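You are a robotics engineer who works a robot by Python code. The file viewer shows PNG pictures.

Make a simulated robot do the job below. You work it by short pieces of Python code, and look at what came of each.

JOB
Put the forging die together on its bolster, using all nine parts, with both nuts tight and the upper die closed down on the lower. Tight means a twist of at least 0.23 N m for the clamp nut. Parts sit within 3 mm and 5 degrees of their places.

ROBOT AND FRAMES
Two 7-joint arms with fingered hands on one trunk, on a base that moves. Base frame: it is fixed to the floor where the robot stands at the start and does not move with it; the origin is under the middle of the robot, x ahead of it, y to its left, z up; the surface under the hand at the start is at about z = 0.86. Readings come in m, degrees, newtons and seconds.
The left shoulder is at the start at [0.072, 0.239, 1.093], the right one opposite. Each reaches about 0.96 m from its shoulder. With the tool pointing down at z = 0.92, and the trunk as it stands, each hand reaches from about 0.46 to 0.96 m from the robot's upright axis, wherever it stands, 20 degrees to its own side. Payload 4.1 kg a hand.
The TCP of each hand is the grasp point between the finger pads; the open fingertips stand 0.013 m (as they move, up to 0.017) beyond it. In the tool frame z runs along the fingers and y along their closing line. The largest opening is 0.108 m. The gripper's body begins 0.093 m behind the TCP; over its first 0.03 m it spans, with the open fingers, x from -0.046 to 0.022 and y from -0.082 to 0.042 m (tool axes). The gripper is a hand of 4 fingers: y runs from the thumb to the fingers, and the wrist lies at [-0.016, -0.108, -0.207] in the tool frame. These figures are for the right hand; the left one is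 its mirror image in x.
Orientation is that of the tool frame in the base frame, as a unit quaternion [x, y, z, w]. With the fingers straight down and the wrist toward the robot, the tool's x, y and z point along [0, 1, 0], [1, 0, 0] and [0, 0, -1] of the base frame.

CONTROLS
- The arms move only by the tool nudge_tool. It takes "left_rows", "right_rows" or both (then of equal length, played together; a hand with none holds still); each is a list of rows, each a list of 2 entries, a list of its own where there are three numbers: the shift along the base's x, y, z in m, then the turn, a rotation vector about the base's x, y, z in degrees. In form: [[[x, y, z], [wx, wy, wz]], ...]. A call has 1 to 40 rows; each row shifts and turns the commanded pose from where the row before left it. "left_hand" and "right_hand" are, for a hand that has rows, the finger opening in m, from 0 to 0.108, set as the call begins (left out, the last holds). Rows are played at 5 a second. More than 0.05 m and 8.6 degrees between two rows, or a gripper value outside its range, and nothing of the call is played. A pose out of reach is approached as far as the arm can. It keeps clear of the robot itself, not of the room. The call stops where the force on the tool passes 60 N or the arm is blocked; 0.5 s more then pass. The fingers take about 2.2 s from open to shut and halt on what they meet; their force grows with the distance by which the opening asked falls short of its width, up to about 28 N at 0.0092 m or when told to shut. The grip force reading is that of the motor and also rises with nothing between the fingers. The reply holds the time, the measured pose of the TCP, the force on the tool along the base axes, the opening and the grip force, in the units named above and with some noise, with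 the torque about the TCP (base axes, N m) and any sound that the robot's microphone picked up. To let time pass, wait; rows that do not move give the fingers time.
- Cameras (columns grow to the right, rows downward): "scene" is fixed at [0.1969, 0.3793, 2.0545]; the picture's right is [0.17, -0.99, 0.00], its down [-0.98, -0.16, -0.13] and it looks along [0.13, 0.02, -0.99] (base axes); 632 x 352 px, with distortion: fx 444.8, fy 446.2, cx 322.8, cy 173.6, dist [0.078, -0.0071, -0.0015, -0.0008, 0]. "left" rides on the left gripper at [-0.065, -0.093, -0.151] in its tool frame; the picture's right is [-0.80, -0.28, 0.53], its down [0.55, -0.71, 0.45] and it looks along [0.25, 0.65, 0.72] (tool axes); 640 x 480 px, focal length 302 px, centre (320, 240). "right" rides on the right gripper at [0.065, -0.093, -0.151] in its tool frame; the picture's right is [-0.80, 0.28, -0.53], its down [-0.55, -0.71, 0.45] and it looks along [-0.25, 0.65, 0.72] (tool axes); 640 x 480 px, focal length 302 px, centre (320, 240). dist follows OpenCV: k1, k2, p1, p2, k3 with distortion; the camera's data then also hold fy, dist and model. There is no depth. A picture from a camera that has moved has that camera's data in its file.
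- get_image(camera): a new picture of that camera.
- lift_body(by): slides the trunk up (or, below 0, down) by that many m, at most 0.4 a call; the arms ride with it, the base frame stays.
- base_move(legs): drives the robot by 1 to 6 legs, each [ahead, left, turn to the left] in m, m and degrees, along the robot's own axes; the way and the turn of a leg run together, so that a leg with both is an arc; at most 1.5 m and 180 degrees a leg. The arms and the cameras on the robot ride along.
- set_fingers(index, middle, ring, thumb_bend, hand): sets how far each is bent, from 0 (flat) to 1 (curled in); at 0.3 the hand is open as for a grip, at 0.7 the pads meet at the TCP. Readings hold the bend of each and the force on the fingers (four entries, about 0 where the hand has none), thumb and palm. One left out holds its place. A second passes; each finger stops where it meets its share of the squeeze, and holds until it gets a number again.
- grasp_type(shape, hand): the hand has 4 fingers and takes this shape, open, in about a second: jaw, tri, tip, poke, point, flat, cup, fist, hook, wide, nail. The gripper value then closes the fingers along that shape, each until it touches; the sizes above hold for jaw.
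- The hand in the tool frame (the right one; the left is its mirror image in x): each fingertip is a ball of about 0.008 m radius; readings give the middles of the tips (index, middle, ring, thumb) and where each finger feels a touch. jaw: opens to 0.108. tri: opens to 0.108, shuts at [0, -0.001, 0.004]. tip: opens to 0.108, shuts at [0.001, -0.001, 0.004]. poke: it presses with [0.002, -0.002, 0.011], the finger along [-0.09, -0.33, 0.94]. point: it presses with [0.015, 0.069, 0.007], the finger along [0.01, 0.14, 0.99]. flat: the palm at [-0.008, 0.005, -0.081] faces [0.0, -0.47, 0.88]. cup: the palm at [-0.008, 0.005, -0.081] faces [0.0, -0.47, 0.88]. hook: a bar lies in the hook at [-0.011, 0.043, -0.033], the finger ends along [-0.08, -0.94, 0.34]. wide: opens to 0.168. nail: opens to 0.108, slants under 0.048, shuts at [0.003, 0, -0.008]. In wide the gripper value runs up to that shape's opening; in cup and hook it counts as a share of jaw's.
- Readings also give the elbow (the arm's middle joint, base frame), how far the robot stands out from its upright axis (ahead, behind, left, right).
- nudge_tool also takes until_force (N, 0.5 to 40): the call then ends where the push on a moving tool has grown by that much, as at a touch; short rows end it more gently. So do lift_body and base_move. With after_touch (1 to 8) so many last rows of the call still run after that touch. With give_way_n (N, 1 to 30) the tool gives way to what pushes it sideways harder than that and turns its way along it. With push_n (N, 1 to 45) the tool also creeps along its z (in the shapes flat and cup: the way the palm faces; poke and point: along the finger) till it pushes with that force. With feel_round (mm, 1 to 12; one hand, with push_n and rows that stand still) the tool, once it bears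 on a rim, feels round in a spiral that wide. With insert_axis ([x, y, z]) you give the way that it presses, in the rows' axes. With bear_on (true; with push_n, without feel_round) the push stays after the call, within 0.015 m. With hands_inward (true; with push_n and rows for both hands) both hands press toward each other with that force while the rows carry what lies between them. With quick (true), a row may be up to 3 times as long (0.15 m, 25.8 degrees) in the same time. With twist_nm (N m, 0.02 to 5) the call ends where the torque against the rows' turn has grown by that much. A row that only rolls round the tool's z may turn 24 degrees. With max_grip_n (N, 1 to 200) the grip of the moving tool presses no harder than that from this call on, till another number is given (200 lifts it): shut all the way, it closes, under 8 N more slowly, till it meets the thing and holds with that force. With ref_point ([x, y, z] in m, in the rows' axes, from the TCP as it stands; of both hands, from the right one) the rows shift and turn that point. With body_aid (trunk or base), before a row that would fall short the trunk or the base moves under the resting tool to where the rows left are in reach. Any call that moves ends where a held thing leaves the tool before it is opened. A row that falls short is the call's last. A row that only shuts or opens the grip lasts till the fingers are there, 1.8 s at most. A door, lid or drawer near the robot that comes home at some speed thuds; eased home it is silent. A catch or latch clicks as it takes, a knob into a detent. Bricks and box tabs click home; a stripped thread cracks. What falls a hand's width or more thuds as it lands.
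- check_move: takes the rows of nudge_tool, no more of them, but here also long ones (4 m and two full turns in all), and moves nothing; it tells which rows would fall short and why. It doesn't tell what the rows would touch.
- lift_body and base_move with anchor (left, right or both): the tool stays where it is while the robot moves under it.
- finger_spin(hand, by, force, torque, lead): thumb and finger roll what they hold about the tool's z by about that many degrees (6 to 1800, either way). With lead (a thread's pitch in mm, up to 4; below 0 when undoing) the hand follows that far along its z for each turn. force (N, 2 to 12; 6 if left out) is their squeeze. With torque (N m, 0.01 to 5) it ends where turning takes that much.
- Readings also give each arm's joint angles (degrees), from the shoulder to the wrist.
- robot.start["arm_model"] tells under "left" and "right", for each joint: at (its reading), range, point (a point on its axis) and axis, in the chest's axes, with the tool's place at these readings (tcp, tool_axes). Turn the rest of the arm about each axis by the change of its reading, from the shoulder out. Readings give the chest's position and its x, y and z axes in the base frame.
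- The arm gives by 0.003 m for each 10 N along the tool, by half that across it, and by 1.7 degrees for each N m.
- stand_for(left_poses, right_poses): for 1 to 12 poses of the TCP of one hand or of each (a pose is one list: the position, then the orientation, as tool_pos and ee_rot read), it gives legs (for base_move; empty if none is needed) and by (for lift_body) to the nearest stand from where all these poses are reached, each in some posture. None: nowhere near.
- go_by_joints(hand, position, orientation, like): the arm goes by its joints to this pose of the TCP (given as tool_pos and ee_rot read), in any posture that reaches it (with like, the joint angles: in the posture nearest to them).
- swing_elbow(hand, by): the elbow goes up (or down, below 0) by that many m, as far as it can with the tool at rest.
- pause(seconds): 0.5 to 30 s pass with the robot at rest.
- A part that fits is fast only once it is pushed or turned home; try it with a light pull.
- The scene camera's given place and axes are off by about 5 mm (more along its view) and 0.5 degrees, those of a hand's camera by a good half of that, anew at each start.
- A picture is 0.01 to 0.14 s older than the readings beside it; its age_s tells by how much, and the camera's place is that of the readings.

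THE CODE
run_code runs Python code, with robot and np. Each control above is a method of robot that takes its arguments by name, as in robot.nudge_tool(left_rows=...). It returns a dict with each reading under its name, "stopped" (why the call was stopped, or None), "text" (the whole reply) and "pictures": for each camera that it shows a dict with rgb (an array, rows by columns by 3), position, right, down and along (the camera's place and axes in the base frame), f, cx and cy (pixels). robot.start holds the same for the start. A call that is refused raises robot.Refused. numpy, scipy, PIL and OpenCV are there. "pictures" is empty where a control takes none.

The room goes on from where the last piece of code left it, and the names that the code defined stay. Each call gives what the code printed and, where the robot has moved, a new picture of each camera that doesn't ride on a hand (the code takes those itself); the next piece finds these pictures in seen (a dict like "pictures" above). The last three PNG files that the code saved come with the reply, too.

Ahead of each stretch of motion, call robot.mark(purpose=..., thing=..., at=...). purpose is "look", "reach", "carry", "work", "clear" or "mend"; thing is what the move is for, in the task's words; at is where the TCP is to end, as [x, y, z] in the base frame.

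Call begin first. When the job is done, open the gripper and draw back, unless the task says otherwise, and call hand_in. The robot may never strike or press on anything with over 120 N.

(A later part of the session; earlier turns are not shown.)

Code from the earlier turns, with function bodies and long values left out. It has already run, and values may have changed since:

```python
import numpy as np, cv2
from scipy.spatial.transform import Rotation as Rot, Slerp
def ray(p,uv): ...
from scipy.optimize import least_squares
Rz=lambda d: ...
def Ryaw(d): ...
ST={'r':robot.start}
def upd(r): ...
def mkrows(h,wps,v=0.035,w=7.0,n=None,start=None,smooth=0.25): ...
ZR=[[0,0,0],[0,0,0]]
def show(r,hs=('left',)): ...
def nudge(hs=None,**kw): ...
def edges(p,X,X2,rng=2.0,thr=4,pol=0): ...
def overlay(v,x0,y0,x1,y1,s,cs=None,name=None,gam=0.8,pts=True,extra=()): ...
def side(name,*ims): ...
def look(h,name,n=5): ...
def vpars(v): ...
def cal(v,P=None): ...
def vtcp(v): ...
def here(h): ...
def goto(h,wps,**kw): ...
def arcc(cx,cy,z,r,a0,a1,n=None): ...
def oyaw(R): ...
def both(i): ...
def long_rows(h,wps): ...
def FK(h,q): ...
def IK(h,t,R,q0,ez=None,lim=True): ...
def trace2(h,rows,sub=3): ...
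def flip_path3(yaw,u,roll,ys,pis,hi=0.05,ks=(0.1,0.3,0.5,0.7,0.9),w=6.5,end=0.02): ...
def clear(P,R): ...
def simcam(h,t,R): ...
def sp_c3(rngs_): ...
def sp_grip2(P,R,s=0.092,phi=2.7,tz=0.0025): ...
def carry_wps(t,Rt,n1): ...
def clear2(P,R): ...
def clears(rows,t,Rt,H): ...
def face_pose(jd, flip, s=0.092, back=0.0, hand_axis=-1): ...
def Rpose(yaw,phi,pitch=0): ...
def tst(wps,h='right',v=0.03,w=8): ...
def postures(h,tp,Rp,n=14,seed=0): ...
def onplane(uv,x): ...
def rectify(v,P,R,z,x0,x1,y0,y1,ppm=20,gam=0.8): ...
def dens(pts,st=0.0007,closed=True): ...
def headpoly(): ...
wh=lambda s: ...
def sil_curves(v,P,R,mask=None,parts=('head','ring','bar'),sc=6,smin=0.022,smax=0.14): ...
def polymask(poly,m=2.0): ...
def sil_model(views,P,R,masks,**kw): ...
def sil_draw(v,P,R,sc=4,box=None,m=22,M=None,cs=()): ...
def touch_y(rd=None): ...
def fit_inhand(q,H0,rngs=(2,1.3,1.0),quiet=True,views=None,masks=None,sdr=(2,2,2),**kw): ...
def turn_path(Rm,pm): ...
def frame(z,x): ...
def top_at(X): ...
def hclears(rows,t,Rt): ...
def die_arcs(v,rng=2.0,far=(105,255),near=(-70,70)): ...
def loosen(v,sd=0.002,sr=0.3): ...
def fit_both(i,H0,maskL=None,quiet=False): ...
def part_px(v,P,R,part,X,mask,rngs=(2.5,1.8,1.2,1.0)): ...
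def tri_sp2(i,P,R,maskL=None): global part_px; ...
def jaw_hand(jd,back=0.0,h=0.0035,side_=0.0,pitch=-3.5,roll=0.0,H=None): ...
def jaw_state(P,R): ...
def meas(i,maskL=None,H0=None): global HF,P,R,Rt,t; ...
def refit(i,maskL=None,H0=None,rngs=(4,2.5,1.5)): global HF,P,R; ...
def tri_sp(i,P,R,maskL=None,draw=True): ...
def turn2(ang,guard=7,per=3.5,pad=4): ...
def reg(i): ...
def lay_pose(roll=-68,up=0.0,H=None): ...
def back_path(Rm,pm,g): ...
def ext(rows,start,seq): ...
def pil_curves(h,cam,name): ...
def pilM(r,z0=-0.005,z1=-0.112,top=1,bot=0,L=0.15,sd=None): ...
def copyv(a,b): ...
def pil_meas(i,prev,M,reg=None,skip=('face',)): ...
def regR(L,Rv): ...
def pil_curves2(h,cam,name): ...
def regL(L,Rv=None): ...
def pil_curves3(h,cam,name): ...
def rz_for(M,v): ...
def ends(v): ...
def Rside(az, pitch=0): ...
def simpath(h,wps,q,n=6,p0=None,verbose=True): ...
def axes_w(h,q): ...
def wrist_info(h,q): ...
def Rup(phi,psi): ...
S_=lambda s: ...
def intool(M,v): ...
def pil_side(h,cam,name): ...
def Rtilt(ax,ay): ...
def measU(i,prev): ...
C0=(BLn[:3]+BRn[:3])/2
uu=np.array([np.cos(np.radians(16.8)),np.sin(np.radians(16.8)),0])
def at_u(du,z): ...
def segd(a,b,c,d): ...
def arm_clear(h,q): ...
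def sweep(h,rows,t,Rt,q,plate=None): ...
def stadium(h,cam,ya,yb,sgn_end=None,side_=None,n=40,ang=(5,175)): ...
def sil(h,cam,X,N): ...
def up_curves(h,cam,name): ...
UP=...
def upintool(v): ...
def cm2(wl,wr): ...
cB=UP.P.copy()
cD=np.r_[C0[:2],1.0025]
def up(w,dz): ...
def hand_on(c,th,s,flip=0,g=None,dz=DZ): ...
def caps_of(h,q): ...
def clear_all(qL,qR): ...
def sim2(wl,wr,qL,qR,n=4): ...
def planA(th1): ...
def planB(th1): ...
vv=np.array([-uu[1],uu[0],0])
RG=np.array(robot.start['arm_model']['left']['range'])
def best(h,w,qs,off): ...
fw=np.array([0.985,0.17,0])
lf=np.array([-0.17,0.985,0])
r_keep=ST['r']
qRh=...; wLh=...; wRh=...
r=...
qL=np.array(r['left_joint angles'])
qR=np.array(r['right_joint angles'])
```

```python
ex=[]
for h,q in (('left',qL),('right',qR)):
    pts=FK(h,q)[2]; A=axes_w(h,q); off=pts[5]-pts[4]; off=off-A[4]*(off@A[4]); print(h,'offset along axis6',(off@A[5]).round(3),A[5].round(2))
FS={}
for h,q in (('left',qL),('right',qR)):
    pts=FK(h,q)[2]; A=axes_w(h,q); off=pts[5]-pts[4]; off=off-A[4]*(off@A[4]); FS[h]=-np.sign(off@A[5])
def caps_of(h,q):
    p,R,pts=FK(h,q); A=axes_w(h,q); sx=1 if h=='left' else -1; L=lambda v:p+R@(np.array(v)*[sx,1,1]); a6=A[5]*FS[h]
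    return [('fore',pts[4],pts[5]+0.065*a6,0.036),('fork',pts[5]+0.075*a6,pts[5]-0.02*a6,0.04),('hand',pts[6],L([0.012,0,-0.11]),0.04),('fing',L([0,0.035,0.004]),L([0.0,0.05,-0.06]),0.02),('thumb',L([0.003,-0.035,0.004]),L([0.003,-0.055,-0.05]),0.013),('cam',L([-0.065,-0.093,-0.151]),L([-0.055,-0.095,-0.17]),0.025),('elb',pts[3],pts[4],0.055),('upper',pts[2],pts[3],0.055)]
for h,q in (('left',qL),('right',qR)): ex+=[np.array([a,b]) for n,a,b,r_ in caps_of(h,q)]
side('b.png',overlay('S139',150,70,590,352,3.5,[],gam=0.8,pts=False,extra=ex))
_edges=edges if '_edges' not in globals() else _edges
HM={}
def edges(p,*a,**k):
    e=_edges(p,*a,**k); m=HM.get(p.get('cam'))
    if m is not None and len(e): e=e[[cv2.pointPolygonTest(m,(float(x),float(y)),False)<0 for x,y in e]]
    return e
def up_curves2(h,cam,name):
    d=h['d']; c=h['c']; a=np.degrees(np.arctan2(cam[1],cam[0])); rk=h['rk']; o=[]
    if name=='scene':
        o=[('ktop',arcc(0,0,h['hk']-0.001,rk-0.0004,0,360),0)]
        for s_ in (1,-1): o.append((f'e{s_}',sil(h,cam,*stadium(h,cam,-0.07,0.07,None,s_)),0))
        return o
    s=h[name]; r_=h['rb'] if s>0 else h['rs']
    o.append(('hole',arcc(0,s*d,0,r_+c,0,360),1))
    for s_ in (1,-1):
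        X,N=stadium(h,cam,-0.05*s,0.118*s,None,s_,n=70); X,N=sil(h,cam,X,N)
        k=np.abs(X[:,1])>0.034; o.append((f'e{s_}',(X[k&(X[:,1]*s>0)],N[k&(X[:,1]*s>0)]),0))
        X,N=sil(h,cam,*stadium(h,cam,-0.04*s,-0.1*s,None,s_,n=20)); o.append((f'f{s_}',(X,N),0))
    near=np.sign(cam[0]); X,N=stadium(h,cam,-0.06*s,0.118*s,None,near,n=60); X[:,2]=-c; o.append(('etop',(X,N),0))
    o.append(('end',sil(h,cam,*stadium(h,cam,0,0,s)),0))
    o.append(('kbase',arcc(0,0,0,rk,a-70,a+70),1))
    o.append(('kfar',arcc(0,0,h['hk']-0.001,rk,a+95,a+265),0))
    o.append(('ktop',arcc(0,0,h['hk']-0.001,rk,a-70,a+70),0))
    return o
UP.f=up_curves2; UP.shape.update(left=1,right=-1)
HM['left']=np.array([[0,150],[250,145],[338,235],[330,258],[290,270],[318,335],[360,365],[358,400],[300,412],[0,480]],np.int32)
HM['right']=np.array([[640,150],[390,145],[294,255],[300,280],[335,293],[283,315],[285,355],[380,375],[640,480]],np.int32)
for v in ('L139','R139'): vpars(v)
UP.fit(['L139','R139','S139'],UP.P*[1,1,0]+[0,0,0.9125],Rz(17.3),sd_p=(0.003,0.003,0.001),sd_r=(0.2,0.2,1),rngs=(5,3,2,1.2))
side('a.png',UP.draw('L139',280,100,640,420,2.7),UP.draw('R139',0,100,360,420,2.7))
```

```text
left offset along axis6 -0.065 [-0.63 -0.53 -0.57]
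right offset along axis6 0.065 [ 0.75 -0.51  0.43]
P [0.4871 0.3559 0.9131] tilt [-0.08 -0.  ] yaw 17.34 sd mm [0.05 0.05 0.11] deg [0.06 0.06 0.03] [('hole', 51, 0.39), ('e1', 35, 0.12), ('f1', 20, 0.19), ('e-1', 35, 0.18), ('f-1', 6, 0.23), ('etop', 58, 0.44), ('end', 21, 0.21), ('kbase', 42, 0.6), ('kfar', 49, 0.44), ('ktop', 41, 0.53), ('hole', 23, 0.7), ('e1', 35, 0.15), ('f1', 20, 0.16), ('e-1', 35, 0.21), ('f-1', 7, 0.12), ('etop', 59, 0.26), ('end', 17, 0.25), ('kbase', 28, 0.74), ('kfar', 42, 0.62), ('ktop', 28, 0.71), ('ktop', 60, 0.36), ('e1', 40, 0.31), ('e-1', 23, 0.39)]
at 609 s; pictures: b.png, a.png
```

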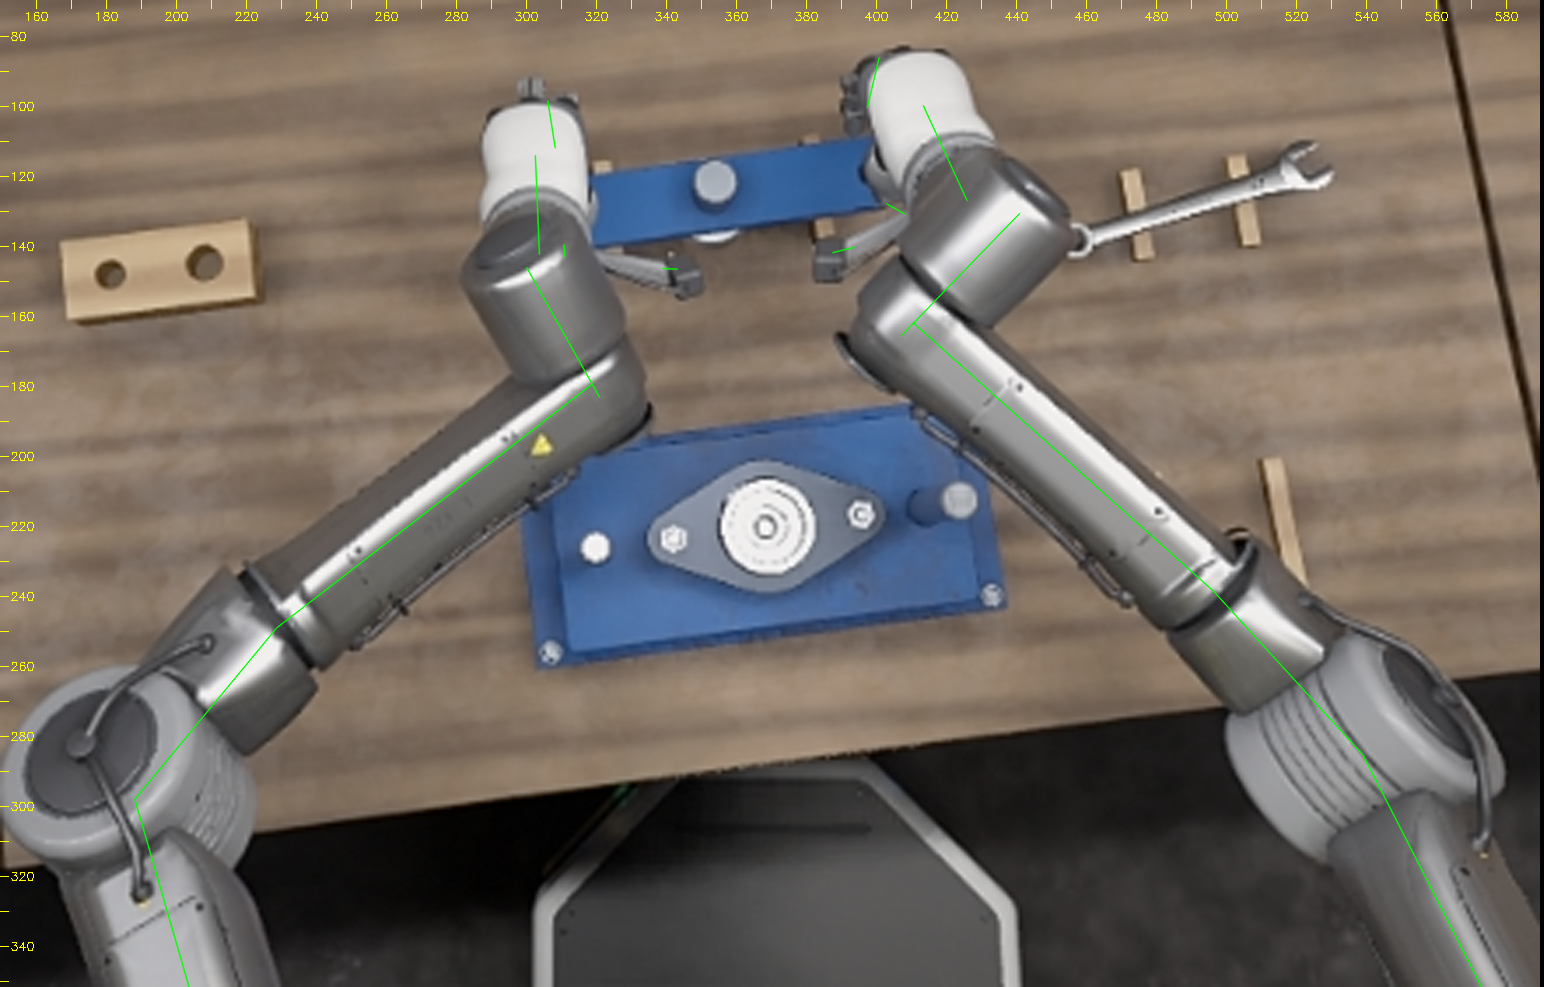

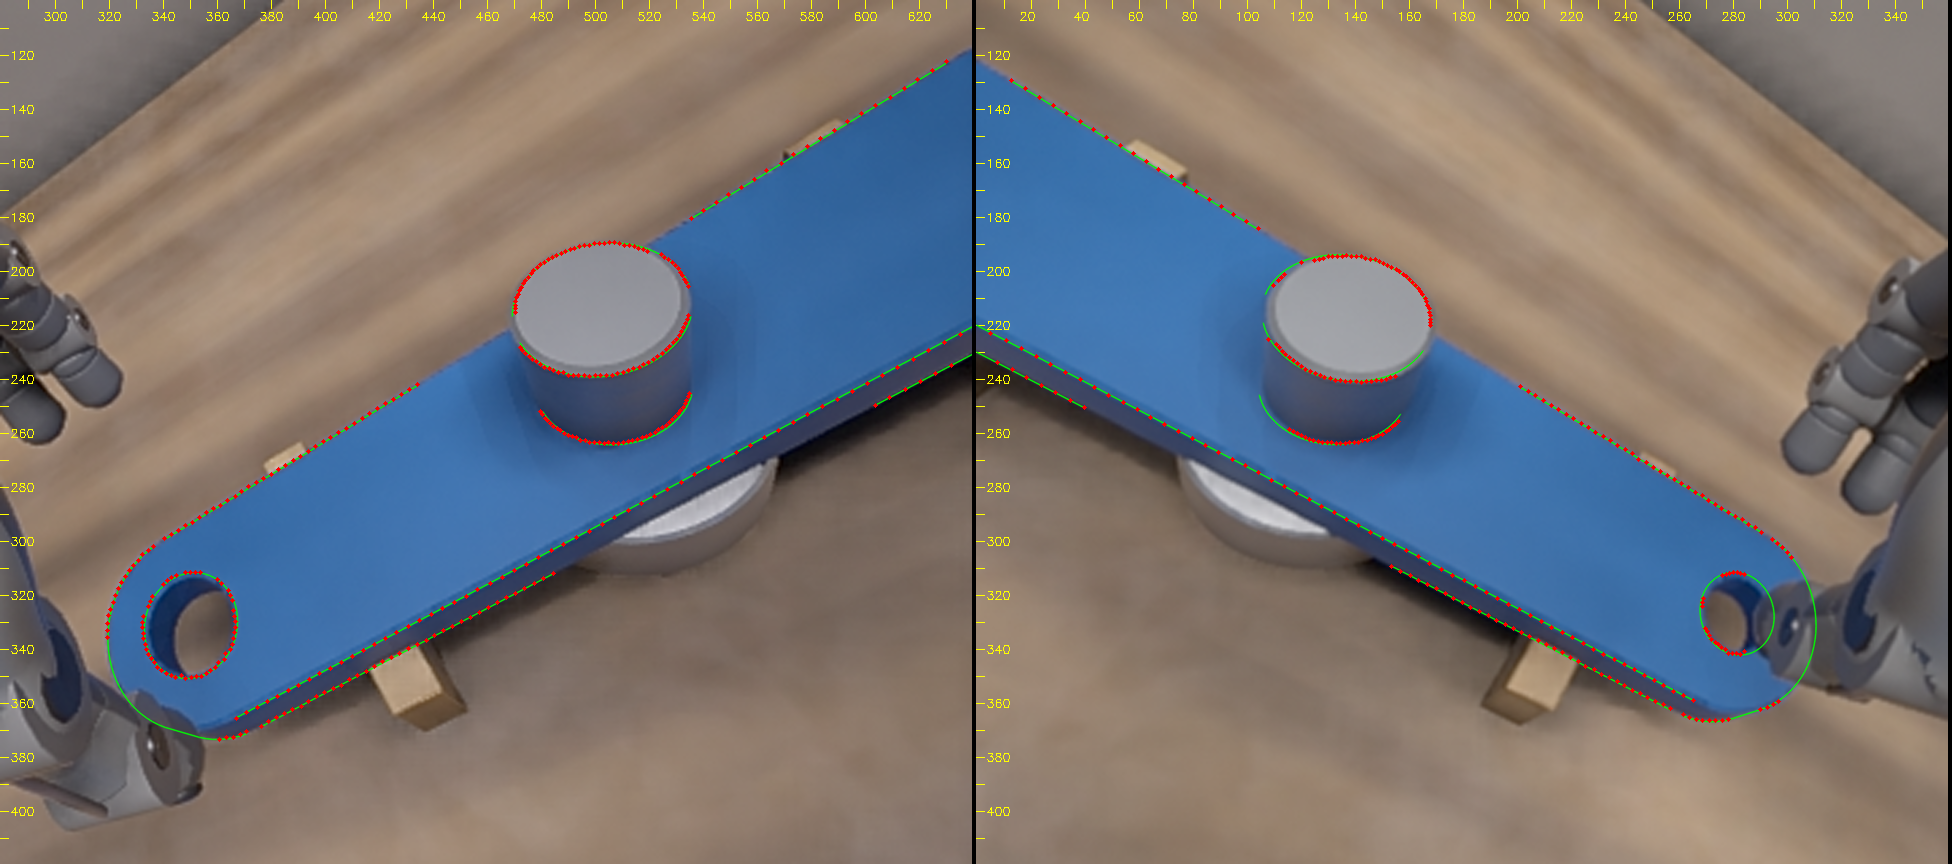

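```python
def rows2(wps,P,R,hl,hr,**k):
    """rigid rows for both hands from the die's path; hl,hr = (pos,R) of the hands now"""
    rows=mkrows('left',wps,start=(P,R),**k); p_,R_=P.copy(),R.copy(); loc=[R.T@(x[0]-P) for x in (hl,hr)]; prev=[hl[0],hr[0]]; out=[[],[]]
    for a,b in rows:
        p_=p_+a; R_=Rot.from_rotvec(np.radians(b)).as_matrix()@R_
        for i in (0,1):
            n=p_+R_@loc[i]; out[i].append([(n-prev[i]).tolist(),list(b)]); prev[i]=n
    return out
def dpose(du,dv,z,th): return (np.r_[C0[:2]+uu[:2]*du+vv[:2]*dv,z],Rz(16.8+th))
def follow(rows,w):
    p_,R_=w[0].copy(),w[1].copy(); o=[]
    for a,b in rows:
        p_=p_+a; R_=Rot.from_rotvec(np.radians(b)).as_matrix()@R_; o.append((p_,R_))
    return o
def sim2(wl,wr,qL,qR,n=2,every=1):
    for k,(a,b) in enumerate(zip(wl,wr)):
        qL=simpath('left',[a],qL,n,verbose=False); qR=simpath('right',[b],qR,n,verbose=False)
        eL=np.linalg.norm(FK('left',qL)[0]-a[0])*1e3; eR=np.linalg.norm(FK('right',qR)[0]-b[0])*1e3
        if k%every==0 or k==len(wl)-1: print('L',qL.round(0).astype(int),'%.0f'%eL,FK('left',qL)[2][3].round(2),'R',qR.round(0).astype(int),'%.0f'%eR,FK('right',qR)[2][3].round(2),clear_all(qL,qR))
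    return qL,qR
cB=UP.P.copy(); thB=oyaw(UP.R)-16.8; RBn=Rz(16.8+thB)
gl,gr=hand_on(cB,thB,1),hand_on(cB,thB,-1); TH1=-56
wA=[(cB+[0,0,0.048],RBn),dpose(0.22,0.02,1.0,-18),dpose(0.16,0.045,1.018,-42),dpose(0.085,0.04,1.02,TH1),dpose(0,0,1.016,TH1)]
rl,rr=rows2(wA,cB,RBn,gl,gr,v=0.02,w=4); print(len(rl))
wl=[gl]+follow(rl,gl)+[hand_on(cD,TH1,1)]; wr=[gr]+follow(rr,gr)+[hand_on(cD,TH1,-1)]
qLa,qRa=sim2(wl,wr,qL,qR,every=2); cm2(wl,wr)
```

```text
27
L [ 42  33 -65  73  18 -53  73] 0 [0.05 0.57 1.19] R [ 46   4 -47  48  10 -50  47] 0 [ 0.16 -0.    1.16] ((0.024, 'Rfore', 1), (0.04, 'cam', 'cam'))
L [ 42  33 -65  74  19 -54  73] 0 [0.05 0.58 1.19] R [ 46   4 -47  50  10 -51  46] 0 [ 0.16 -0.01  1.16] ((0.03, 'Rfore', 1), (0.04, 'cam', 'cam'))
L [ 43  35 -64  78  20 -57  72] 0 [0.05 0.59 1.2 ] R [ 45   5 -46  56  11 -56  46] 0 [ 0.16 -0.02  1.16] ((0.046, 'Rfore', 1), (0.04, 'cam', 'cam'))
L [ 44  38 -64  82  24 -57  68] 0 [0.05 0.6  1.22] R [ 44   6 -44  63   7 -64  50] 0 [ 0.16 -0.02  1.15] ((0.055, 'Rfore', 1), (0.04, 'cam', 'cam'))
L [ 46  42 -65  84  29 -52  60] 0 [0.04 0.62 1.23] R [ 41   5 -44  70   1 -74  58] 0 [ 0.14 -0.02  1.14] ((0.059, 'Rfore', 1), (0.04, 'cam', 'cam'))
L [ 48  45 -66  86  35 -48  52] 0 [0.04 0.64 1.25] R [ 38   2 -43  76  -5 -83  65] 0 [ 0.13 -0.01  1.13] ((0.07, 'Rfore', 1), (0.04, 'cam', 'cam'))
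L [ 49  47 -68  87  42 -43  43] 0 [0.04 0.65 1.27] R [ 35  -1 -44  79 -11 -91  71] 0 [ 0.1  -0.    1.11] ((0.085, 'Rfore', 1), (0.04, 'cam', 'cam'))
L [ 51  50 -71  89  49 -39  34] 0 [0.04 0.66 1.29] R [ 33  -4 -45  81 -16 -98  77] 0 [0.08 0.02 1.11] ((0.092, 'Rhand', 1), (0.04, 'cam', 'cam'))
L [ 53  52 -73  90  56 -36  24] 0 [0.04 0.66 1.3 ] R [  30   -8  -46   83  -21 -105   83] 0 [0.06 0.03 1.1 ] ((0.08, 'Rhand', 1), (0.04, 'cam', 'cam'))
L [ 54  53 -75  95  60 -35  18] 0 [0.04 0.67 1.31] R [  26  -10  -48   87  -26 -112   88] 0 [0.03 0.04 1.09] ((0.053, 'Rfing', 1), (0.04, 'cam', 'cam'))
L [ 54  55 -76 100  60 -35  15] 0 [0.03 0.67 1.31] R [  18  -15  -47   89  -37 -115   88] 0 [-0.02  0.06  1.08] ((0.028, 'Rfing', 1), (0.04, 'cam', 'cam'))
L [ 50  55 -74 106  52 -38  22] 0 [0.02 0.68 1.3 ] R [  11  -15  -48   96  -43 -115   84] 0 [-0.06  0.04  1.06] ((0.016, 'Rfing', 1), (0.04, 'cam', 'cam'))
L [ 47  54 -73 110  45 -40  27] 0 [0.01 0.68 1.28] R [   6  -13  -50  101  -46 -115   82] 0 [-0.09  0.03  1.05] ((0.026, 'Rfing', 1), (0.04, 'cam', 'cam'))
L [ 46  54 -73 112  42 -42  30] 0 [0.   0.68 1.28] R [   3  -13  -51  103  -47 -115   81] 0 [-0.1   0.02  1.05] ((0.036, 'Rfing', 1), (0.04, 'cam', 'cam'))
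L [ 45  53 -73 111  41 -41  29] 0 [0.   0.68 1.27] R [   2  -12  -51  102  -47 -113   82] 0 [-0.11  0.02  1.05] ((0.035, 'Rfing', 1), (0.04, 'cam', 'cam'))
every row is in reach
at 609 s; pictures: scene
```

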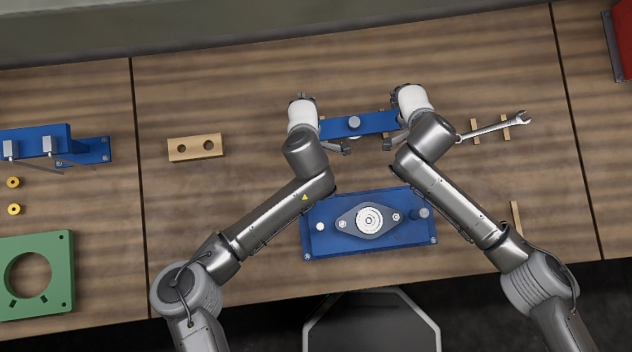

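```python
_caps=caps_of
def caps_of(h,q):
    pts=FK(h,q)[2]; a6=axes_w(h,q)[5]*FS[h]; a,b=pts[4],pts[5]+0.065*a6
    return _caps(h,q)+[('cable',a+0.042*a6,a+(b-a)*0.85+0.042*a6,0.006)]
wA=[(cB+[0,0,0.048],RBn),dpose(0.22,0.025,1.0,-18),dpose(0.16,0.06,1.018,-44),dpose(0.08,0.054,1.02,TH1),dpose(0,0,1.016,TH1)]
rl,rr=rows2(wA,cB,RBn,gl,gr,v=0.02,w=4); print(len(rl))
wl=[gl]+follow(rl,gl)+[hand_on(cD,TH1,1)]; wr=[gr]+follow(rr,gr)+[hand_on(cD,TH1,-1)]
qLa,qRa=sim2(wl,wr,qL,qR,every=4); cm2(wl,wr)
# swap
H=np.array([0,0,0.075]); print('swap')
sl_=[up(hand_on(cD,TH1,1),0.075),up(hand_on(cD,TH1,1),0.08),up(hand_on(cD,TH1,1,g=0.04),0.09),up(hand_on(cD,TH1,-1),0.08),up(hand_on(cD,TH1,-1),0.07),hand_on(cD,TH1,-1),hand_on(cD,TH1,-1),hand_on(cD,TH1,-1)]
sr_=[up(hand_on(cD,TH1,-1),0.06),(np.array([0.22,0.12,1.07]),Ryaw(0)),(np.array([0.30,0.10,1.075]),Ryaw(45)),(np.array([0.36,0.18,1.075]),Ryaw(90)),(np.array([0.36,0.27,1.07]),Ryaw(125)),up(hand_on(cD,TH1,1,1),0.07),up(hand_on(cD,TH1,1,1),0.03),hand_on(cD,TH1,1,1)]
qLb,qRb=sim2(sl_,sr_,qLa,qRa,n=5)
B_=[(cD+[0,0,0.06],TH1)]+[(cD+[0,0,0.062],TH1+(-180-TH1)*k/8) for k in range(1,9)]+[(cD,-180)]
bl=[hand_on(c,th,-1) for c,th in B_]; br=[hand_on(c,th,1,1) for c,th in B_]
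print('B'); sim2(bl,br,qLb,qRb,n=3)
cm2(wl[::3]+[wl[-1]]+sl_+bl,wr[::3]+[wr[-1]]+sr_+br)
```

```text
28
L [ 42  33 -65  73  18 -53  73] 0 [0.05 0.57 1.19] R [ 46   4 -47  48  10 -50  47] 0 [ 0.16 -0.    1.16] ((0.024, 'Rfore', 1), (0.04, 'cam', 'cam'))
L [ 43  35 -64  78  20 -57  72] 0 [0.05 0.59 1.2 ] R [ 45   5 -46  55  11 -56  46] 0 [ 0.16 -0.02  1.16] ((0.045, 'Rfore', 1), (0.04, 'cam', 'cam'))
L [ 46  42 -65  84  29 -52  60] 0 [0.04 0.62 1.23] R [ 41   4 -44  70   1 -73  58] 0 [ 0.14 -0.02  1.14] ((0.059, 'Rfore', 1), (0.04, 'cam', 'cam'))
L [ 49  48 -68  87  42 -43  43] 0 [0.04 0.65 1.27] R [ 36  -1 -44  78 -11 -90  71] 0 [0.11 0.   1.12] ((0.085, 'Rfore', 1), (0.04, 'cam', 'cam'))
L [ 54  52 -73  89  59 -35  21] 0 [0.04 0.67 1.3 ] R [  32   -9  -46   80  -21 -105   84] 0 [0.06 0.04 1.11] ((0.091, 'Rhand', 1), (0.04, 'cam', 'cam'))
L [ 53  56 -75  99  62 -34  13] 0 [0.03 0.68 1.32] R [  21  -15  -48   87  -34 -115   90] 0 [-0.01  0.06  1.08] ((0.047, 'Rfing', 1), (0.04, 'cam', 'cam'))
L [ 48  55 -73 109  48 -39  25] 0 [0.01 0.68 1.29] R [   7  -14  -50   98  -45 -115   83] 0 [-0.08  0.04  1.06] ((0.024, 'Rfing', 1), (0.04, 'cam', 'cam'))
L [ 46  54 -73 113  42 -42  30] 0 [0.   0.68 1.27] R [   3  -13  -51  104  -47 -115   81] 0 [-0.1   0.02  1.05] ((0.037, 'Rfing', 1), (0.04, 'cam', 'cam'))
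L [ 45  53 -73 111  41 -41  29] 0 [0.   0.68 1.27] R [   2  -12  -51  102  -47 -113   82] 0 [-0.11  0.02  1.05] ((0.035, 'Rfing', 1), (0.04, 'cam', 'cam'))
every row is in reach 

swap
L [ 51  58 -71 119  48 -47  31] 0 [0.01 0.69 1.31] R [   2  -19  -47  107  -56 -115   71] 0 [-0.12  0.06  1.07] ((0.046, 'Rfing', 1), (0.041, 'cam', 'cam'))
L [ 51  58 -71 119  48 -47  31] 0 [0.01 0.69 1.32] R [   5   -2  -41  131  -29 -109   36] 0 [-0.07 -0.05  1.04] ((0.037, 'Rfing', 1), (0.156, 'cam', 'cam'))
L [ 49  55 -71 128  39 -55  41] 0 [0.01 0.68 1.29] R [ 15  13 -22 130  21 -99   5] 0 [ 0.02 -0.13  1.06] ((0.043, 'Rfing', 1), (0.107, 'fing', 'fing'))
L [ 44  39 -78 138  20 -76  55] 0 [0.04 0.61 1.21] R [ 34  15 -21 106  55 -96 -30] 0 [ 0.13 -0.11  1.12] ((0.052, 'Lfing', 1), (0.105, 'hand', 'cam'))
L [ 43  39 -78 136  19 -75  55] 0 [0.03 0.61 1.21] R [  49    9  -28   82   70 -100  -59] 0 [ 0.19 -0.03  1.19] ((0.048, 'Lfing', 1), (0.091, 'fing', 'elb'))
L [ 37  37 -82 128  12 -66  52] 0 [0.   0.6  1.17] R [ 57  -2 -35  65  71 -98 -71] 0 [0.19 0.05 1.22] ((0.035, 'Lfing', 1), (0.073, 'hand', 'elb'))
L [ 37  37 -82 128  12 -66  52] 0 [0.   0.6  1.17] R [ 56  -3 -36  60  70 -94 -76] 0 [0.18 0.06 1.21] ((0.035, 'Lfing', 1), (0.055, 'hand', 'elb'))
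L [ 37  37 -82 128  12 -66  52] 0 [0.   0.6  1.17] R [ 55  -4 -37  55  70 -91 -80] 0 [0.18 0.06 1.21] ((0.035, 'Lfing', 1), (0.043, 'hand', 'elb'))
B
L [ 42  38 -79 135  18 -73  54] 0 [0.03 0.61 1.2 ] R [ 57  -2 -35  64  71 -97 -72] 0 [0.19 0.05 1.22] ((0.046, 'Lfing', 1), (0.026, 'hand', 'elb'))
L [ 45  47 -81 138  26 -61  41] 0 [0.02 0.64 1.24] R [ 51   1 -32  73  66 -93 -59] 0 [0.18 0.02 1.19] ((0.075, 'Lfing', 1), (0.061, 'hand', 'elb'))
L [ 51  54 -85 139  39 -48  24] 0 [0.02 0.67 1.29] R [ 46   4 -30  82  58 -90 -46] 0 [ 0.17 -0.01  1.16] ((0.102, 'Lfing', 1), (0.093, 'fing', 'elb'))
L [ 61  59 -92 138  57 -37   0] 0 [0.03 0.69 1.36] R [ 39   5 -28  91  49 -89 -33] 0 [ 0.14 -0.03  1.14] ((0.09, 'Lthumb', 0), (0.11, 'hand', 'cam'))
L [ 69  61 -95 134  85 -35 -32] 0 [0.05 0.69 1.4 ] R [ 33   5 -27  99  39 -88 -21] 0 [ 0.11 -0.05  1.11] ((0.062, 'Lthumb', 0), (0.11, 'hand', 'cam'))
L [ 71  60 -91 127 106 -46 -61] 0 [0.05 0.68 1.41] R [ 27   4 -27 107  26 -89  -9] 0 [ 0.08 -0.05  1.09] ((0.034, 'Lthumb', 0), (0.11, 'hand', 'cam'))
L [ 71  58 -88 119 115 -59 -81] 0 [0.07 0.67 1.4 ] R [ 21   2 -27 113  13 -91   2] 0 [ 0.04 -0.05  1.07] ((0.006, 'Lthumb', 0), (0.11, 'hand', 'cam'))
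L [ 73  54 -88 111 118 -71 -97] 0 [0.09 0.65 1.4 ] R [ 15  -1 -30 117  -2 -94  13] 0 [-0.   -0.04  1.05] ((-0.01, 'Rthumb', 1), (0.11, 'hand', 'cam'))
L [  74   49  -88  104  118  -81 -110] 0 [0.11 0.63 1.4 ] R [ 10  -5 -33 119 -17 -96  23] 0 [-0.04 -0.02  1.05] ((0.007, 'Lfing', 0), (0.11, 'hand', 'cam'))
L [  70   45  -90   99  113  -79 -113] 0 [0.11 0.61 1.36] R [  5  -3 -35 112 -17 -85  26] 0 [-0.07 -0.04  1.04] ((0.004, 'Lfing', 0), (0.11, 'hand', 'cam'))
right hand would fall short: row 10, 12 (row 10: joint 6, 7 at its end (1 is at the shoulder); short by 0.007 m and 0.0 degrees; another posture of the arm reaches the last pose; with body_aid the robot looks for a place from which the rows are in reach)
at 609 s; pictures: scene
```

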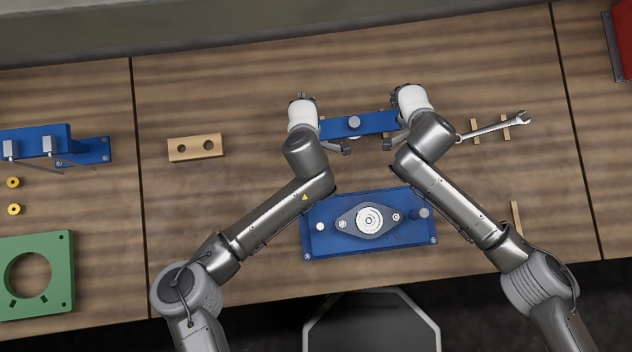

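```python
for th in (-48,-52,-56,-60,-64):
  for dz in (0,0.02):
    wA_=[(cB+[0,0,0.048],RBn),dpose(0.22,0.025,1.0,th*0.32),dpose(0.16,0.06,1.018+dz,th*0.78),dpose(0.08,0.054,1.02+dz,th),dpose(0,0,1.016+dz,th)]
    a,b=rows2(wA_,cB,RBn,gl,gr,v=0.02,w=4)
    print(th,dz,end=' '); cm2([gl]+follow(a,gl)+[hand_on(cD,th,1),up(hand_on(cD,th,1),0.04)],[gr]+follow(b,gr)+[hand_on(cD,th,-1),up(hand_on(cD,th,-1),0.04)])
```

```text
-48 0 every row is in reach 

-48 0.02 every row is in reach 

-52 0 every row is in reach 

-52 0.02 every row is in reach 

-56 0 right hand would fall short: row 31 (row 31: joint 6, 7 at its end (1 is at the shoulder); short by 0.032 m and 0.0 degrees; the last pose is in reach with the trunk moved by -0.1 m; with body_aid the robot looks for a place from which the rows are in reach) 

-56 0.02 right hand would fall short: row 27, 28, 29, 31 (row 27: joint 6, 7 at its end (1 is at the shoulder); short by 0.008 m and 0.0 degrees; the last pose is in reach with the trunk moved by -0.1 m; with body_aid the robot looks for a place from which the rows are in reach) 

-60 0 right hand would fall short: row 26, 27, 28, 29, 30, 31, 32 (row 26: joint 6, 7 at its end (1 is at the shoulder); short by 0.007 m and 0.0 degrees; the last pose is in reach with the trunk moved by -0.05 m; with body_aid the robot looks for a place from which the rows are in reach) 

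-60 0.02 right hand would fall short: row 26, 27, 28, 29, 30, 31, 32 (row 26: joint 6, 7 at its end (1 is at the shoulder); short by 0.017 m and 0.0 degrees; the last pose is in reach with the trunk moved by -0.05 m; with body_aid the robot looks for a place from which the rows are in reach) 

-64 0 right hand would fall short: row 26, 27, 28, 29, 30, 31, 32, 33 (row 26: joint 6, 7 at its end (1 is at the shoulder); short by 0.02 m and 0.0 degrees; the last pose is in reach with the trunk moved by -0.05 m; with body_aid the robot looks for a place from which the rows are in reach) 

-64 0.02 right hand would fall short: row 25, 26, 27, 28, 29, 30, 31, 32, 33 (row 25: joint 6, 7 at its end (1 is at the shoulder); short by 0.009 m and 0.0 degrees; the last pose is in reach with the trunk moved by -0.05 m; with body_aid the robot looks for a place from which the rows are in reach)
at 609 s; pictures: scene
```

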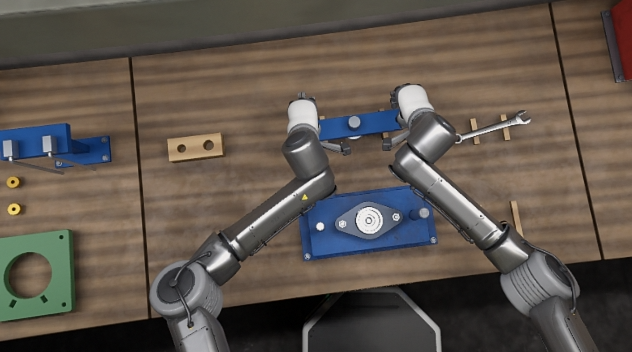

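```python
def tool_pt(v,uv,x):
    p=cal(v); t,Rt=vtcp(v); o=Rt.T@(p['position']-t); d=Rt.T@ray(p,np.array(uv,float))[0]; return o+d*(x-o[0])/d[0]
for nm,uv,x in (('PIP',(285.5,192),-0.018),('DIP',(308,218),-0.017),('thumb IP',(337,376),-0.005),('thumb MCP',(302.5,350),-0.008)): print(nm,(tool_pt('L139',uv,x)*1000).round(1))
for nm,uv,x in (('PIP',(299,217),-0.018),('DIP',(325,249),-0.017),('thumb IP',(330.5,327),-0.007),('thumb MCP',(303,329),-0.009)): print('shut on 20:',nm,(tool_pt('L132',uv,x)*1000).round(1))
for a_,l_ in ((-0.06,0),(0,0.08),(-0.05,0.08),(0,0.15)):
  off=a_*fw+l_*lf; sh=lambda W:[(w[0]-off,w[1]) for w in W]
  for th in (-60,-66,-72):
    wA_=[(cB+[0,0,0.048],RBn),dpose(0.22,0.025,1.0,th*0.32),dpose(0.16,0.06,1.018,th*0.78),dpose(0.08,0.054,1.02,th),dpose(0,0,1.016,th)]
    a,b=rows2(wA_,cB,RBn,gl,gr,v=0.02,w=4)
    print((a_,l_),th,robot.check_move(left_rows=long_rows('left',sh([gl]+follow(a,gl)+[hand_on(cD,th,1),up(hand_on(cD,th,1),0.04)])),right_rows=long_rows('right',sh([gr]+follow(b,gr)+[hand_on(cD,th,-1),up(hand_on(cD,th,-1),0.04)])))['text'].split('\n')[0][:150])
```

```text
PIP [-18.   57.3 -36. ]
DIP [-17.   51.8 -11.8]
thumb IP [ -5.  -50.4 -18.9]
thumb MCP [ -8.  -45.1 -47.9]
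shut on 20: PIP [-18.   38.9 -29. ]
shut on 20: DIP [-17.   28.2  -3. ]
shut on 20: thumb IP [ -7.  -25.2 -12.5]
shut on 20: thumb MCP [ -9.  -35.8 -44.9]
(-0.06, 0) -60 right hand would fall short: row 1, 2, 3 (row 1: the arm is stretched; short by 0.01 m and 0.0 degrees; another posture of the arm reaches the last po
(-0.06, 0) -66 right hand would fall short: row 1, 2, 3, 33 (row 1: the arm is stretched; short by 0.01 m and 0.0 degrees; the last pose is in reach with the trunk m
(-0.06, 0) -72 right hand would fall short: row 1, 2, 3, 29, 30, 31, 32, 33, 34, 35 (row 1: the arm is stretched; short by 0.01 m and 0.0 degrees; another posture of
(0, 0.08) -60 right hand would fall short: row 28, 29, 30, 31, 32 (row 28: joint 6, 7 at its end (1 is at the shoulder); short by 0.01 m and 1.0 degrees; the last p
(0, 0.08) -66 right hand would fall short: row 25, 26, 27, 28, 29, 30, 31, 32, 33 (row 25: joint 6, 7 at its end (1 is at the shoulder); short by 0.012 m and 0.0 de
(0, 0.08) -72 right hand would fall short: row 25, 26, 27, 28, 29, 30, 31, 32, 33, 34, 35 (row 25: joint 6, 7 at its end (1 is at the shoulder); short by 0.008 m an
(-0.05, 0.08) -60 every row is in reach
(-0.05, 0.08) -66 right hand would fall short: row 33 (row 33: joint 6, 7 at its end (1 is at the shoulder); short by 0.011 m and 1.0 degrees; the last pose is in reach
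(-0.05, 0.08) -72 right hand would fall short: row 28, 29, 30, 31, 32, 33, 34, 35 (row 28: joint 6, 7 at its end (1 is at the shoulder); short by 0.008 m and 0.0 degree
(0, 0.15) -60 every row is in reach
(0, 0.15) -66 right hand would fall short: row 27, 28, 29, 30, 31, 32, 33 (row 27: joint 6, 7 at its end (1 is at the shoulder); short by 0.016 m and 0.0 degrees; t
(0, 0.15) -72 right hand would fall short: row 26, 27, 28, 29, 30, 31, 32, 33, 34, 35 (row 26: joint 6, 7 at its end (1 is at the shoulder); short by 0.02 m and 1.0
at 609 s; pictures: scene
```

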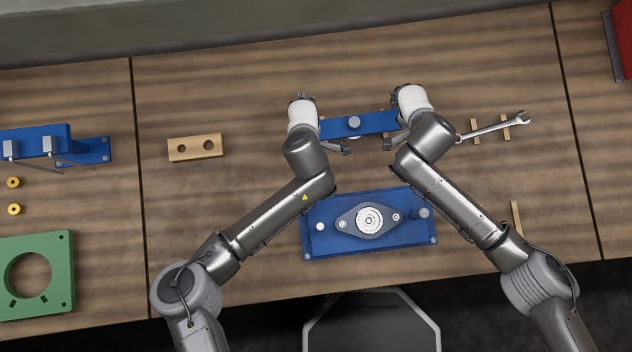

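```python
TH1=-50
wA=[(cB+[0,0,0.048],RBn),dpose(0.22,0.025,1.0,-16),dpose(0.16,0.07,1.018,-40),dpose(0.075,0.068,1.02,TH1),dpose(0,0,1.016,TH1)]
rl,rr=rows2(wA,cB,RBn,gl,gr,v=0.02,w=4); print(len(rl))
wl=[gl]+follow(rl,gl)+[hand_on(cD,TH1,1)]; wr=[gr]+follow(rr,gr)+[hand_on(cD,TH1,-1)]
qLa,qRa=sim2(wl,wr,qL,qR,every=3); cm2(wl,wr)
sl_=[up(hand_on(cD,TH1,1),0.06),up(hand_on(cD,TH1,1),0.08),up(hand_on(cD,TH1,1,g=0.04),0.09),up(hand_on(cD,TH1,-1),0.08),up(hand_on(cD,TH1,-1),0.07),up(hand_on(cD,TH1,-1),0.06),up(hand_on(cD,TH1,-1),0.03),hand_on(cD,TH1,-1)]
sr_=[up(hand_on(cD,TH1,-1),0.05),(np.array([0.21,0.13,1.065]),Ryaw(0)),(np.array([0.30,0.10,1.075]),Ryaw(45)),(np.array([0.36,0.18,1.075]),Ryaw(90)),(np.array([0.36,0.28,1.07]),Ryaw(128)),up(hand_on(cD,TH1,1,1),0.06),up(hand_on(cD,TH1,1,1),0.03),hand_on(cD,TH1,1,1)]
print('swap'); qLb,qRb=sim2(sl_,sr_,qLa,qRa,n=5)
B_=[(cD+[0,0,0.02],TH1)]+[(cD+[0,0,min(0.07,0.03+0.012*k)],TH1+(-180-TH1)*k/10) for k in range(1,11)]+[(cD,-180)]
bl=[hand_on(c,th,-1) for c,th in B_]; br=[hand_on(c,th,1,1) for c,th in B_]
print('B'); sim2(bl,br,qLb,qRb,n=3)
cm2(wl[::2]+[wl[-1]]+sl_+bl,wr[::2]+[wr[-1]]+sr_+br)
```

```text
27
L [ 42  33 -65  73  18 -53  73] 0 [0.05 0.57 1.19] R [ 46   4 -47  48  10 -50  47] 0 [ 0.16 -0.    1.16] ((0.024, 'Rfore', 1), (0.04, 'cam', 'cam'))
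L [ 43  34 -65  76  19 -56  72] 0 [0.05 0.58 1.19] R [ 45   5 -46  53  11 -53  46] 0 [ 0.16 -0.01  1.16] ((0.037, 'Rfore', 1), (0.04, 'cam', 'cam'))
L [ 44  39 -64  83  24 -57  68] 0 [0.04 0.61 1.22] R [ 43   6 -44  64   7 -65  51] 0 [ 0.16 -0.02  1.15] ((0.056, 'Rfore', 1), (0.04, 'cam', 'cam'))
L [ 47  45 -65  87  33 -50  56] 0 [0.04 0.64 1.25] R [ 39   3 -44  74  -3 -80  62] 0 [ 0.13 -0.01  1.13] ((0.067, 'Rfore', 1), (0.04, 'cam', 'cam'))
L [ 49  50 -68  89  43 -42  42] 0 [0.03 0.66 1.27] R [ 35  -2 -45  79 -12 -92  72] 0 [0.1  0.01 1.11] ((0.093, 'Rfore', 1), (0.04, 'cam', 'cam'))
L [ 52  54 -72  91  55 -36  26] 0 [0.03 0.67 1.3 ] R [  32   -9  -47   80  -20 -103   82] 0 [0.07 0.04 1.11] ((0.091, 'Rthumb', 0), (0.04, 'cam', 'cam'))
L [ 50  58 -73 100  55 -35  23] 0 [0.01 0.69 1.31] R [  25  -11  -51   87  -26 -112   88] 0 [0.02 0.05 1.09] ((0.065, 'Rfing', 1), (0.04, 'cam', 'cam'))
L [ 47  58 -72 108  47 -38  28] 0 [-0.01  0.69  1.3 ] R [  15  -12  -51   95  -36 -115   85] 0 [-0.03  0.04  1.07] ((0.031, 'Rfing', 1), (0.04, 'cam', 'cam'))
L [ 44  56 -71 113  38 -44  35] 0 [-0.01  0.69  1.27] R [   8   -9  -52  104  -40 -115   80] 0 [-0.07  0.01  1.05] ((0.018, 'Rfing', 1), (0.04, 'cam', 'cam'))
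L [ 43  54 -71 115  36 -46  38] 0 [-0.01  0.68  1.27] R [   6   -8  -53  107  -42 -115   79] 0 [-0.08 -0.01  1.05] ((0.026, 'Rfing', 1), (0.04, 'cam', 'cam'))
L [ 42  54 -71 113  35 -45  37] 0 [-0.01  0.68  1.26] R [   5   -7  -53  105  -41 -113   81] 0 [-0.08 -0.01  1.04] ((0.023, 'Rfing', 1), (0.04, 'cam', 'cam'))
every row is in reach 

swap
L [ 46  58 -70 120  40 -49  39] 0 [-0.01  0.69  1.29] R [   4  -14  -49  109  -49 -115   70] 0 [-0.1   0.03  1.05] ((0.033, 'Rfing', 1), (0.041, 'cam', 'cam'))
L [ 48  59 -69 122  42 -50  39] 0 [-0.    0.7   1.31] R [   6    1  -45  131  -27 -110   42] 0 [-0.06 -0.06  1.04] ((0.033, 'Rfing', 1), (0.142, 'cam', 'cam'))
L [ 47  54 -70 129  34 -60  47] 0 [0.01 0.68 1.28] R [ 16  17 -25 130  23 -97  10] 0 [ 0.03 -0.16  1.07] ((0.043, 'Rfing', 1), (0.114, 'fing', 'fing'))
L [ 44  36 -78 136  18 -80  60] 0 [0.05 0.59 1.2 ] R [ 35  19 -25 106  58 -92 -27] 0 [ 0.14 -0.13  1.13] ((0.041, 'Lfing', 1), (0.095, 'hand', 'cam'))
L [ 44  36 -79 135  17 -79  60] 0 [0.04 0.59 1.2 ] R [ 52  10 -32  79  74 -97 -60] 0 [ 0.2  -0.03  1.2 ] ((0.037, 'Lfing', 1), (0.09, 'hand', 'elb'))
L [ 43  36 -79 134  16 -78  60] 0 [0.04 0.59 1.19] R [ 60  -2 -39  62  76 -97 -77] 0 [0.19 0.06 1.23] ((0.035, 'Lfing', 1), (0.023, 'hand', 'elb'))
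L [ 40  35 -81 130  13 -74  59] 0 [0.02 0.59 1.18] R [ 59  -3 -40  57  75 -94 -80] 0 [0.19 0.06 1.23] ((0.029, 'Lfing', 1), (0.031, 'hand', 'elb'))
L [ 38  35 -82 126  10 -70  59] 0 [0.01 0.59 1.17] R [ 58  -5 -42  52  74 -91 -84] 0 [0.18 0.07 1.22] ((0.023, 'Lfing', 1), (0.042, 'hand', 'elb'))
B
L [ 39  35 -81 129  12 -73  59] 0 [0.02 0.59 1.18] R [ 59  -4 -41  56  75 -93 -81] 0 [0.19 0.07 1.23] ((0.027, 'Lfing', 1), (0.035, 'hand', 'elb'))
L [ 43  42 -83 135  19 -65  50] 0 [0.02 0.62 1.22] R [ 55   1 -38  66  71 -91 -68] 0 [0.19 0.03 1.21] ((0.056, 'Lfing', 1), (0.052, 'hand', 'elb'))
L [ 48  49 -85 138  28 -55  38] 0 [0.03 0.66 1.26] R [ 51   4 -35  75  67 -89 -55] 0 [0.18 0.   1.19] ((0.082, 'Lfing', 1), (0.083, 'hand', 'elb'))
L [ 55  55 -89 139  40 -45  23] 0 [0.03 0.68 1.32] R [ 46   6 -33  84  61 -88 -43] 0 [ 0.17 -0.02  1.17] ((0.106, 'Lfing', 1), (0.108, 'fing', 'elb'))
L [ 64  60 -95 138  56 -35   4] 0 [0.04 0.69 1.37] R [ 41   8 -31  92  53 -87 -31] 0 [ 0.16 -0.05  1.15] ((0.093, 'Lthumb', 0), (0.11, 'hand', 'cam'))
L [  73   61 -100  135   80  -31  -24] 0 [0.05 0.68 1.42] R [ 36   9 -30  99  44 -86 -20] 0 [ 0.13 -0.06  1.12] ((0.07, 'Lthumb', 0), (0.11, 'hand', 'cam'))
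L [ 75  61 -97 130 102 -39 -53] 0 [0.06 0.68 1.43] R [ 31   8 -29 105  34 -87  -9] 0 [ 0.1  -0.07  1.1 ] ((0.047, 'Lthumb', 0), (0.11, 'hand', 'cam'))
L [ 74  60 -93 124 114 -51 -72] 0 [0.06 0.67 1.42] R [ 26   7 -30 111  23 -89   1] 0 [ 0.07 -0.07  1.08] ((0.023, 'Lthumb', 0), (0.11, 'hand', 'cam'))
L [ 75  57 -91 117 119 -61 -87] 0 [0.08 0.66 1.42] R [ 21   5 -31 115  11 -92  10] 0 [ 0.04 -0.07  1.07] ((0.004, 'Lthumb', 0), (0.11, 'hand', 'cam'))
L [  76   53  -90  111  120  -71 -100] 0 [0.1  0.64 1.42] R [ 17   2 -33 119  -1 -95  19] 0 [ 0.01 -0.06  1.06] ((-0.0, 'Rthumb', 1), (0.11, 'hand', 'cam'))
L [  77   49  -90  105  120  -80 -111] 0 [0.11 0.62 1.41] R [ 13  -1 -36 120 -14 -99  28] 0 [-0.02 -0.04  1.05] ((0.011, 'Lfing', 0), (0.11, 'hand', 'cam'))
L [  72   45  -93   99  115  -77 -114] 0 [0.12 0.61 1.37] R [  7   1 -38 113 -15 -86  31] 0 [-0.05 -0.06  1.04] ((0.004, 'Lfing', 0), (0.11, 'hand', 'cam'))
every row is in reach
at 609 s; pictures: scene
```

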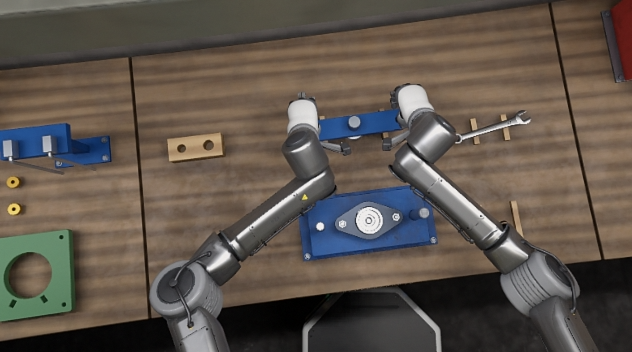

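```python
def goto2(wl,wr,v=0.02,w=6,pad=1,n=None,starts=None,**kw):
    sl0,sr0=starts or (here('left'),here('right'))
    n=n or max(len(mkrows('left',wl,v,w,start=sl0)),len(mkrows('right',wr,v,w,start=sr0)))
    r=nudge(left_rows=mkrows('left',wl,v,w,n,start=sl0)+[ZR]*pad,right_rows=mkrows('right',wr,v,w,n,start=sr0)+[ZR]*pad,**kw)
    for h,W in (('left',wl),('right',wr)): print(h,'miss mm',((here(h)[0]-W[-1][0])*1000).round(1))
    return r
def hands_rel(i,vs=None):
    for h,v in (('left',f'L{i}'),('right',f'R{i}')):
        t,Rt=vtcp(v); X=UP.R.T@(t-UP.P); print(h,'tcp in die frame',(X*1000).round(1),'rot',np.degrees(Rot.from_matrix(UP.R.T@Rt@Ryaw(0 if (UP.R.T@Rt)[0,1]>0 else 180).T).as_rotvec()).round(2))
r=goto2([up(gl,0.038)],[up(gr,0.038)],v=0.008,pad=0,left_hand=0.076,right_hand=0.076)
print(clear_all(np.array(r['left_joint angles']),np.array(r['right_joint angles'])))
if r['right_opening']>0.07:
    r=goto2([gl],[gr],v=0.005,pad=0,until_force=6)
print(clear_all(np.array(r['left_joint angles']),np.array(r['right_joint angles'])))
both(140)
HM['right']=np.array([[640-x,y] for x,y in HM['left']],np.int32)
UPB=(UP.P.copy(),UP.R.copy())
def fit1(v,P,R,**k):
    UP.fit([v],P,R,**k); t,Rt=vtcp(v); X=UP.R.T@(t-UP.P); print(v,'tcp in die frame',(X*1000).round(1),'rot',np.degrees(Rot.from_matrix(UP.R.T@Rt@Ryaw(0 if (UP.R.T@Rt)[0,1]>0 else 180).T).as_rotvec()).round(2)); return UP.P.copy(),UP.R.copy()
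fit1('L140',*UPB,sd_p=(0.003,)*3,sd_r=(0.3,0.3,0.5),rngs=(5,3,2,1.2),quiet=True); a=UP.draw('L140',220,40,640,420,2.3)
fit1('R140',*UPB,sd_p=(0.003,)*3,sd_r=(0.3,0.3,0.5),rngs=(5,3,2,1.2),quiet=True); b=UP.draw('R140',0,40,420,420,2.3)
side('a.png',a,b)
```

```text
t 612.1 stopped: None
left pos [0.4547, 0.4604, 0.9302] yaw 17.09 tilt [0.23 0.12] F [-0.4, 1.0, -0.3] M [0.01, 0.02, 0.0] open 0.077 grip 0.1
   ff [0.1, 0.1, 0.0, 0.0, 0.0, 0.1] tips [[-0.0093, 0.0451, 0.0043], [0.0102, 0.0464, 0.005], [0.027, -0.0077, -0.0593], [0.0048, -0.0471, 0.002]] 
   q [43.5, 36.2, -64.3, 80.6, 20.1, -58.7, 72.9] elbow [0.0394, 0.5932, 1.2031]
right pos [0.5177, 0.2512, 0.9269] yaw 17.09 tilt [0. 0.] F [0.1, -0.1, 0.0] M [0.03, -0.01, 0.0] open 0.0775 grip 0.1
   ff [0.1, 0.1, 0.1, 0.1, 0.1, 0.1] tips [[0.0087, 0.0444, 0.0044], [-0.0084, 0.0459, 0.0049], [-0.0267, -0.0088, -0.0602], [-0.0048, -0.0461, 0.003]] 
   q [44.6, 6.1, -44.8, 58.5, 10.3, -57.7, 45.6] elbow [0.1612, -0.0223, 1.1603]
  | left joints allow a turn about the tool's z of: [50.0, -50.0]
  | right joints allow a turn about the tool's z of: [40.0, -60.0]
left miss mm [-0.2 -0.2  1. ]
right miss mm [-2.4  0.1 -1.4]
((0.049, 'Rfore', 1), (0.041, 'cam', 'cam'))
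t 614.5 stopped: None
left pos [0.4536, 0.4576, 0.8906] yaw 17.50 tilt [ 0.02 -0.16] F [0.3, 0.1, -0.1] M [-0.03, -0.02, -0.03] open 0.077 grip 0.0
   ff [0.1, 0.0, 0.0, 0.1, 0.1, 0.0] tips [[-0.0093, 0.0451, 0.0043], [0.0102, 0.0464, 0.005], [0.027, -0.0077, -0.0593], [0.0048, -0.0471, 0.002]] 
   q [41.9, 32.6, -64.9, 73.7, 17.7, -54.3, 73.2] elbow [0.0413, 0.5755, 1.187]
right pos [0.522, 0.2493, 0.8929] yaw 17.09 tilt [0. 0.] F [-0.3, -0.8, 0.8] M [-0.01, -0.01, 0.02] open 0.0775 grip 0.0
   ff [0.0, 0.0, 0.0, 0.0, 0.0, 0.0] tips [[0.0087, 0.0444, 0.0044], [-0.0084, 0.0459, 0.0049], [-0.0267, -0.0088, -0.0602], [-0.0048, -0.0461, 0.003]] 
   q [45.0, 3.9, -45.8, 49.9, 9.7, -50.8, 46.0] elbow [0.1567, -0.007, 1.1574]
  | left joints allow a turn about the tool's z of: [40.0, -50.0]
  | right joints allow a turn about the tool's z of: [40.0, -50.0]
left miss mm [-1.  -2.9 -0.4]
right miss mm [ 2.3 -1.9  2. ]
((0.024, 'Lcable', 0), (0.039, 'cam', 'cam'))
L140 tcp [0.4529 0.4586 0.8909] vs reading (mm) [-0.7  1.   0.3] deg [ 0.19  0.05 -0.07] sd 0.0
R140 tcp [0.5222 0.2486 0.8934] vs reading (mm) [ 0.2 -0.7  0.5] deg [-0.06  0.01  0.12] sd 0.0
L140 tcp in die frame [ -0.9 108.2 -22.6] rot [ 0.18 -0.42  0.26]
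R140 tcp in die frame [   1.9 -111.5  -20.2] rot [-0.51 -0.4  -0.48]
at 615 s; pictures: scene, a.png
```

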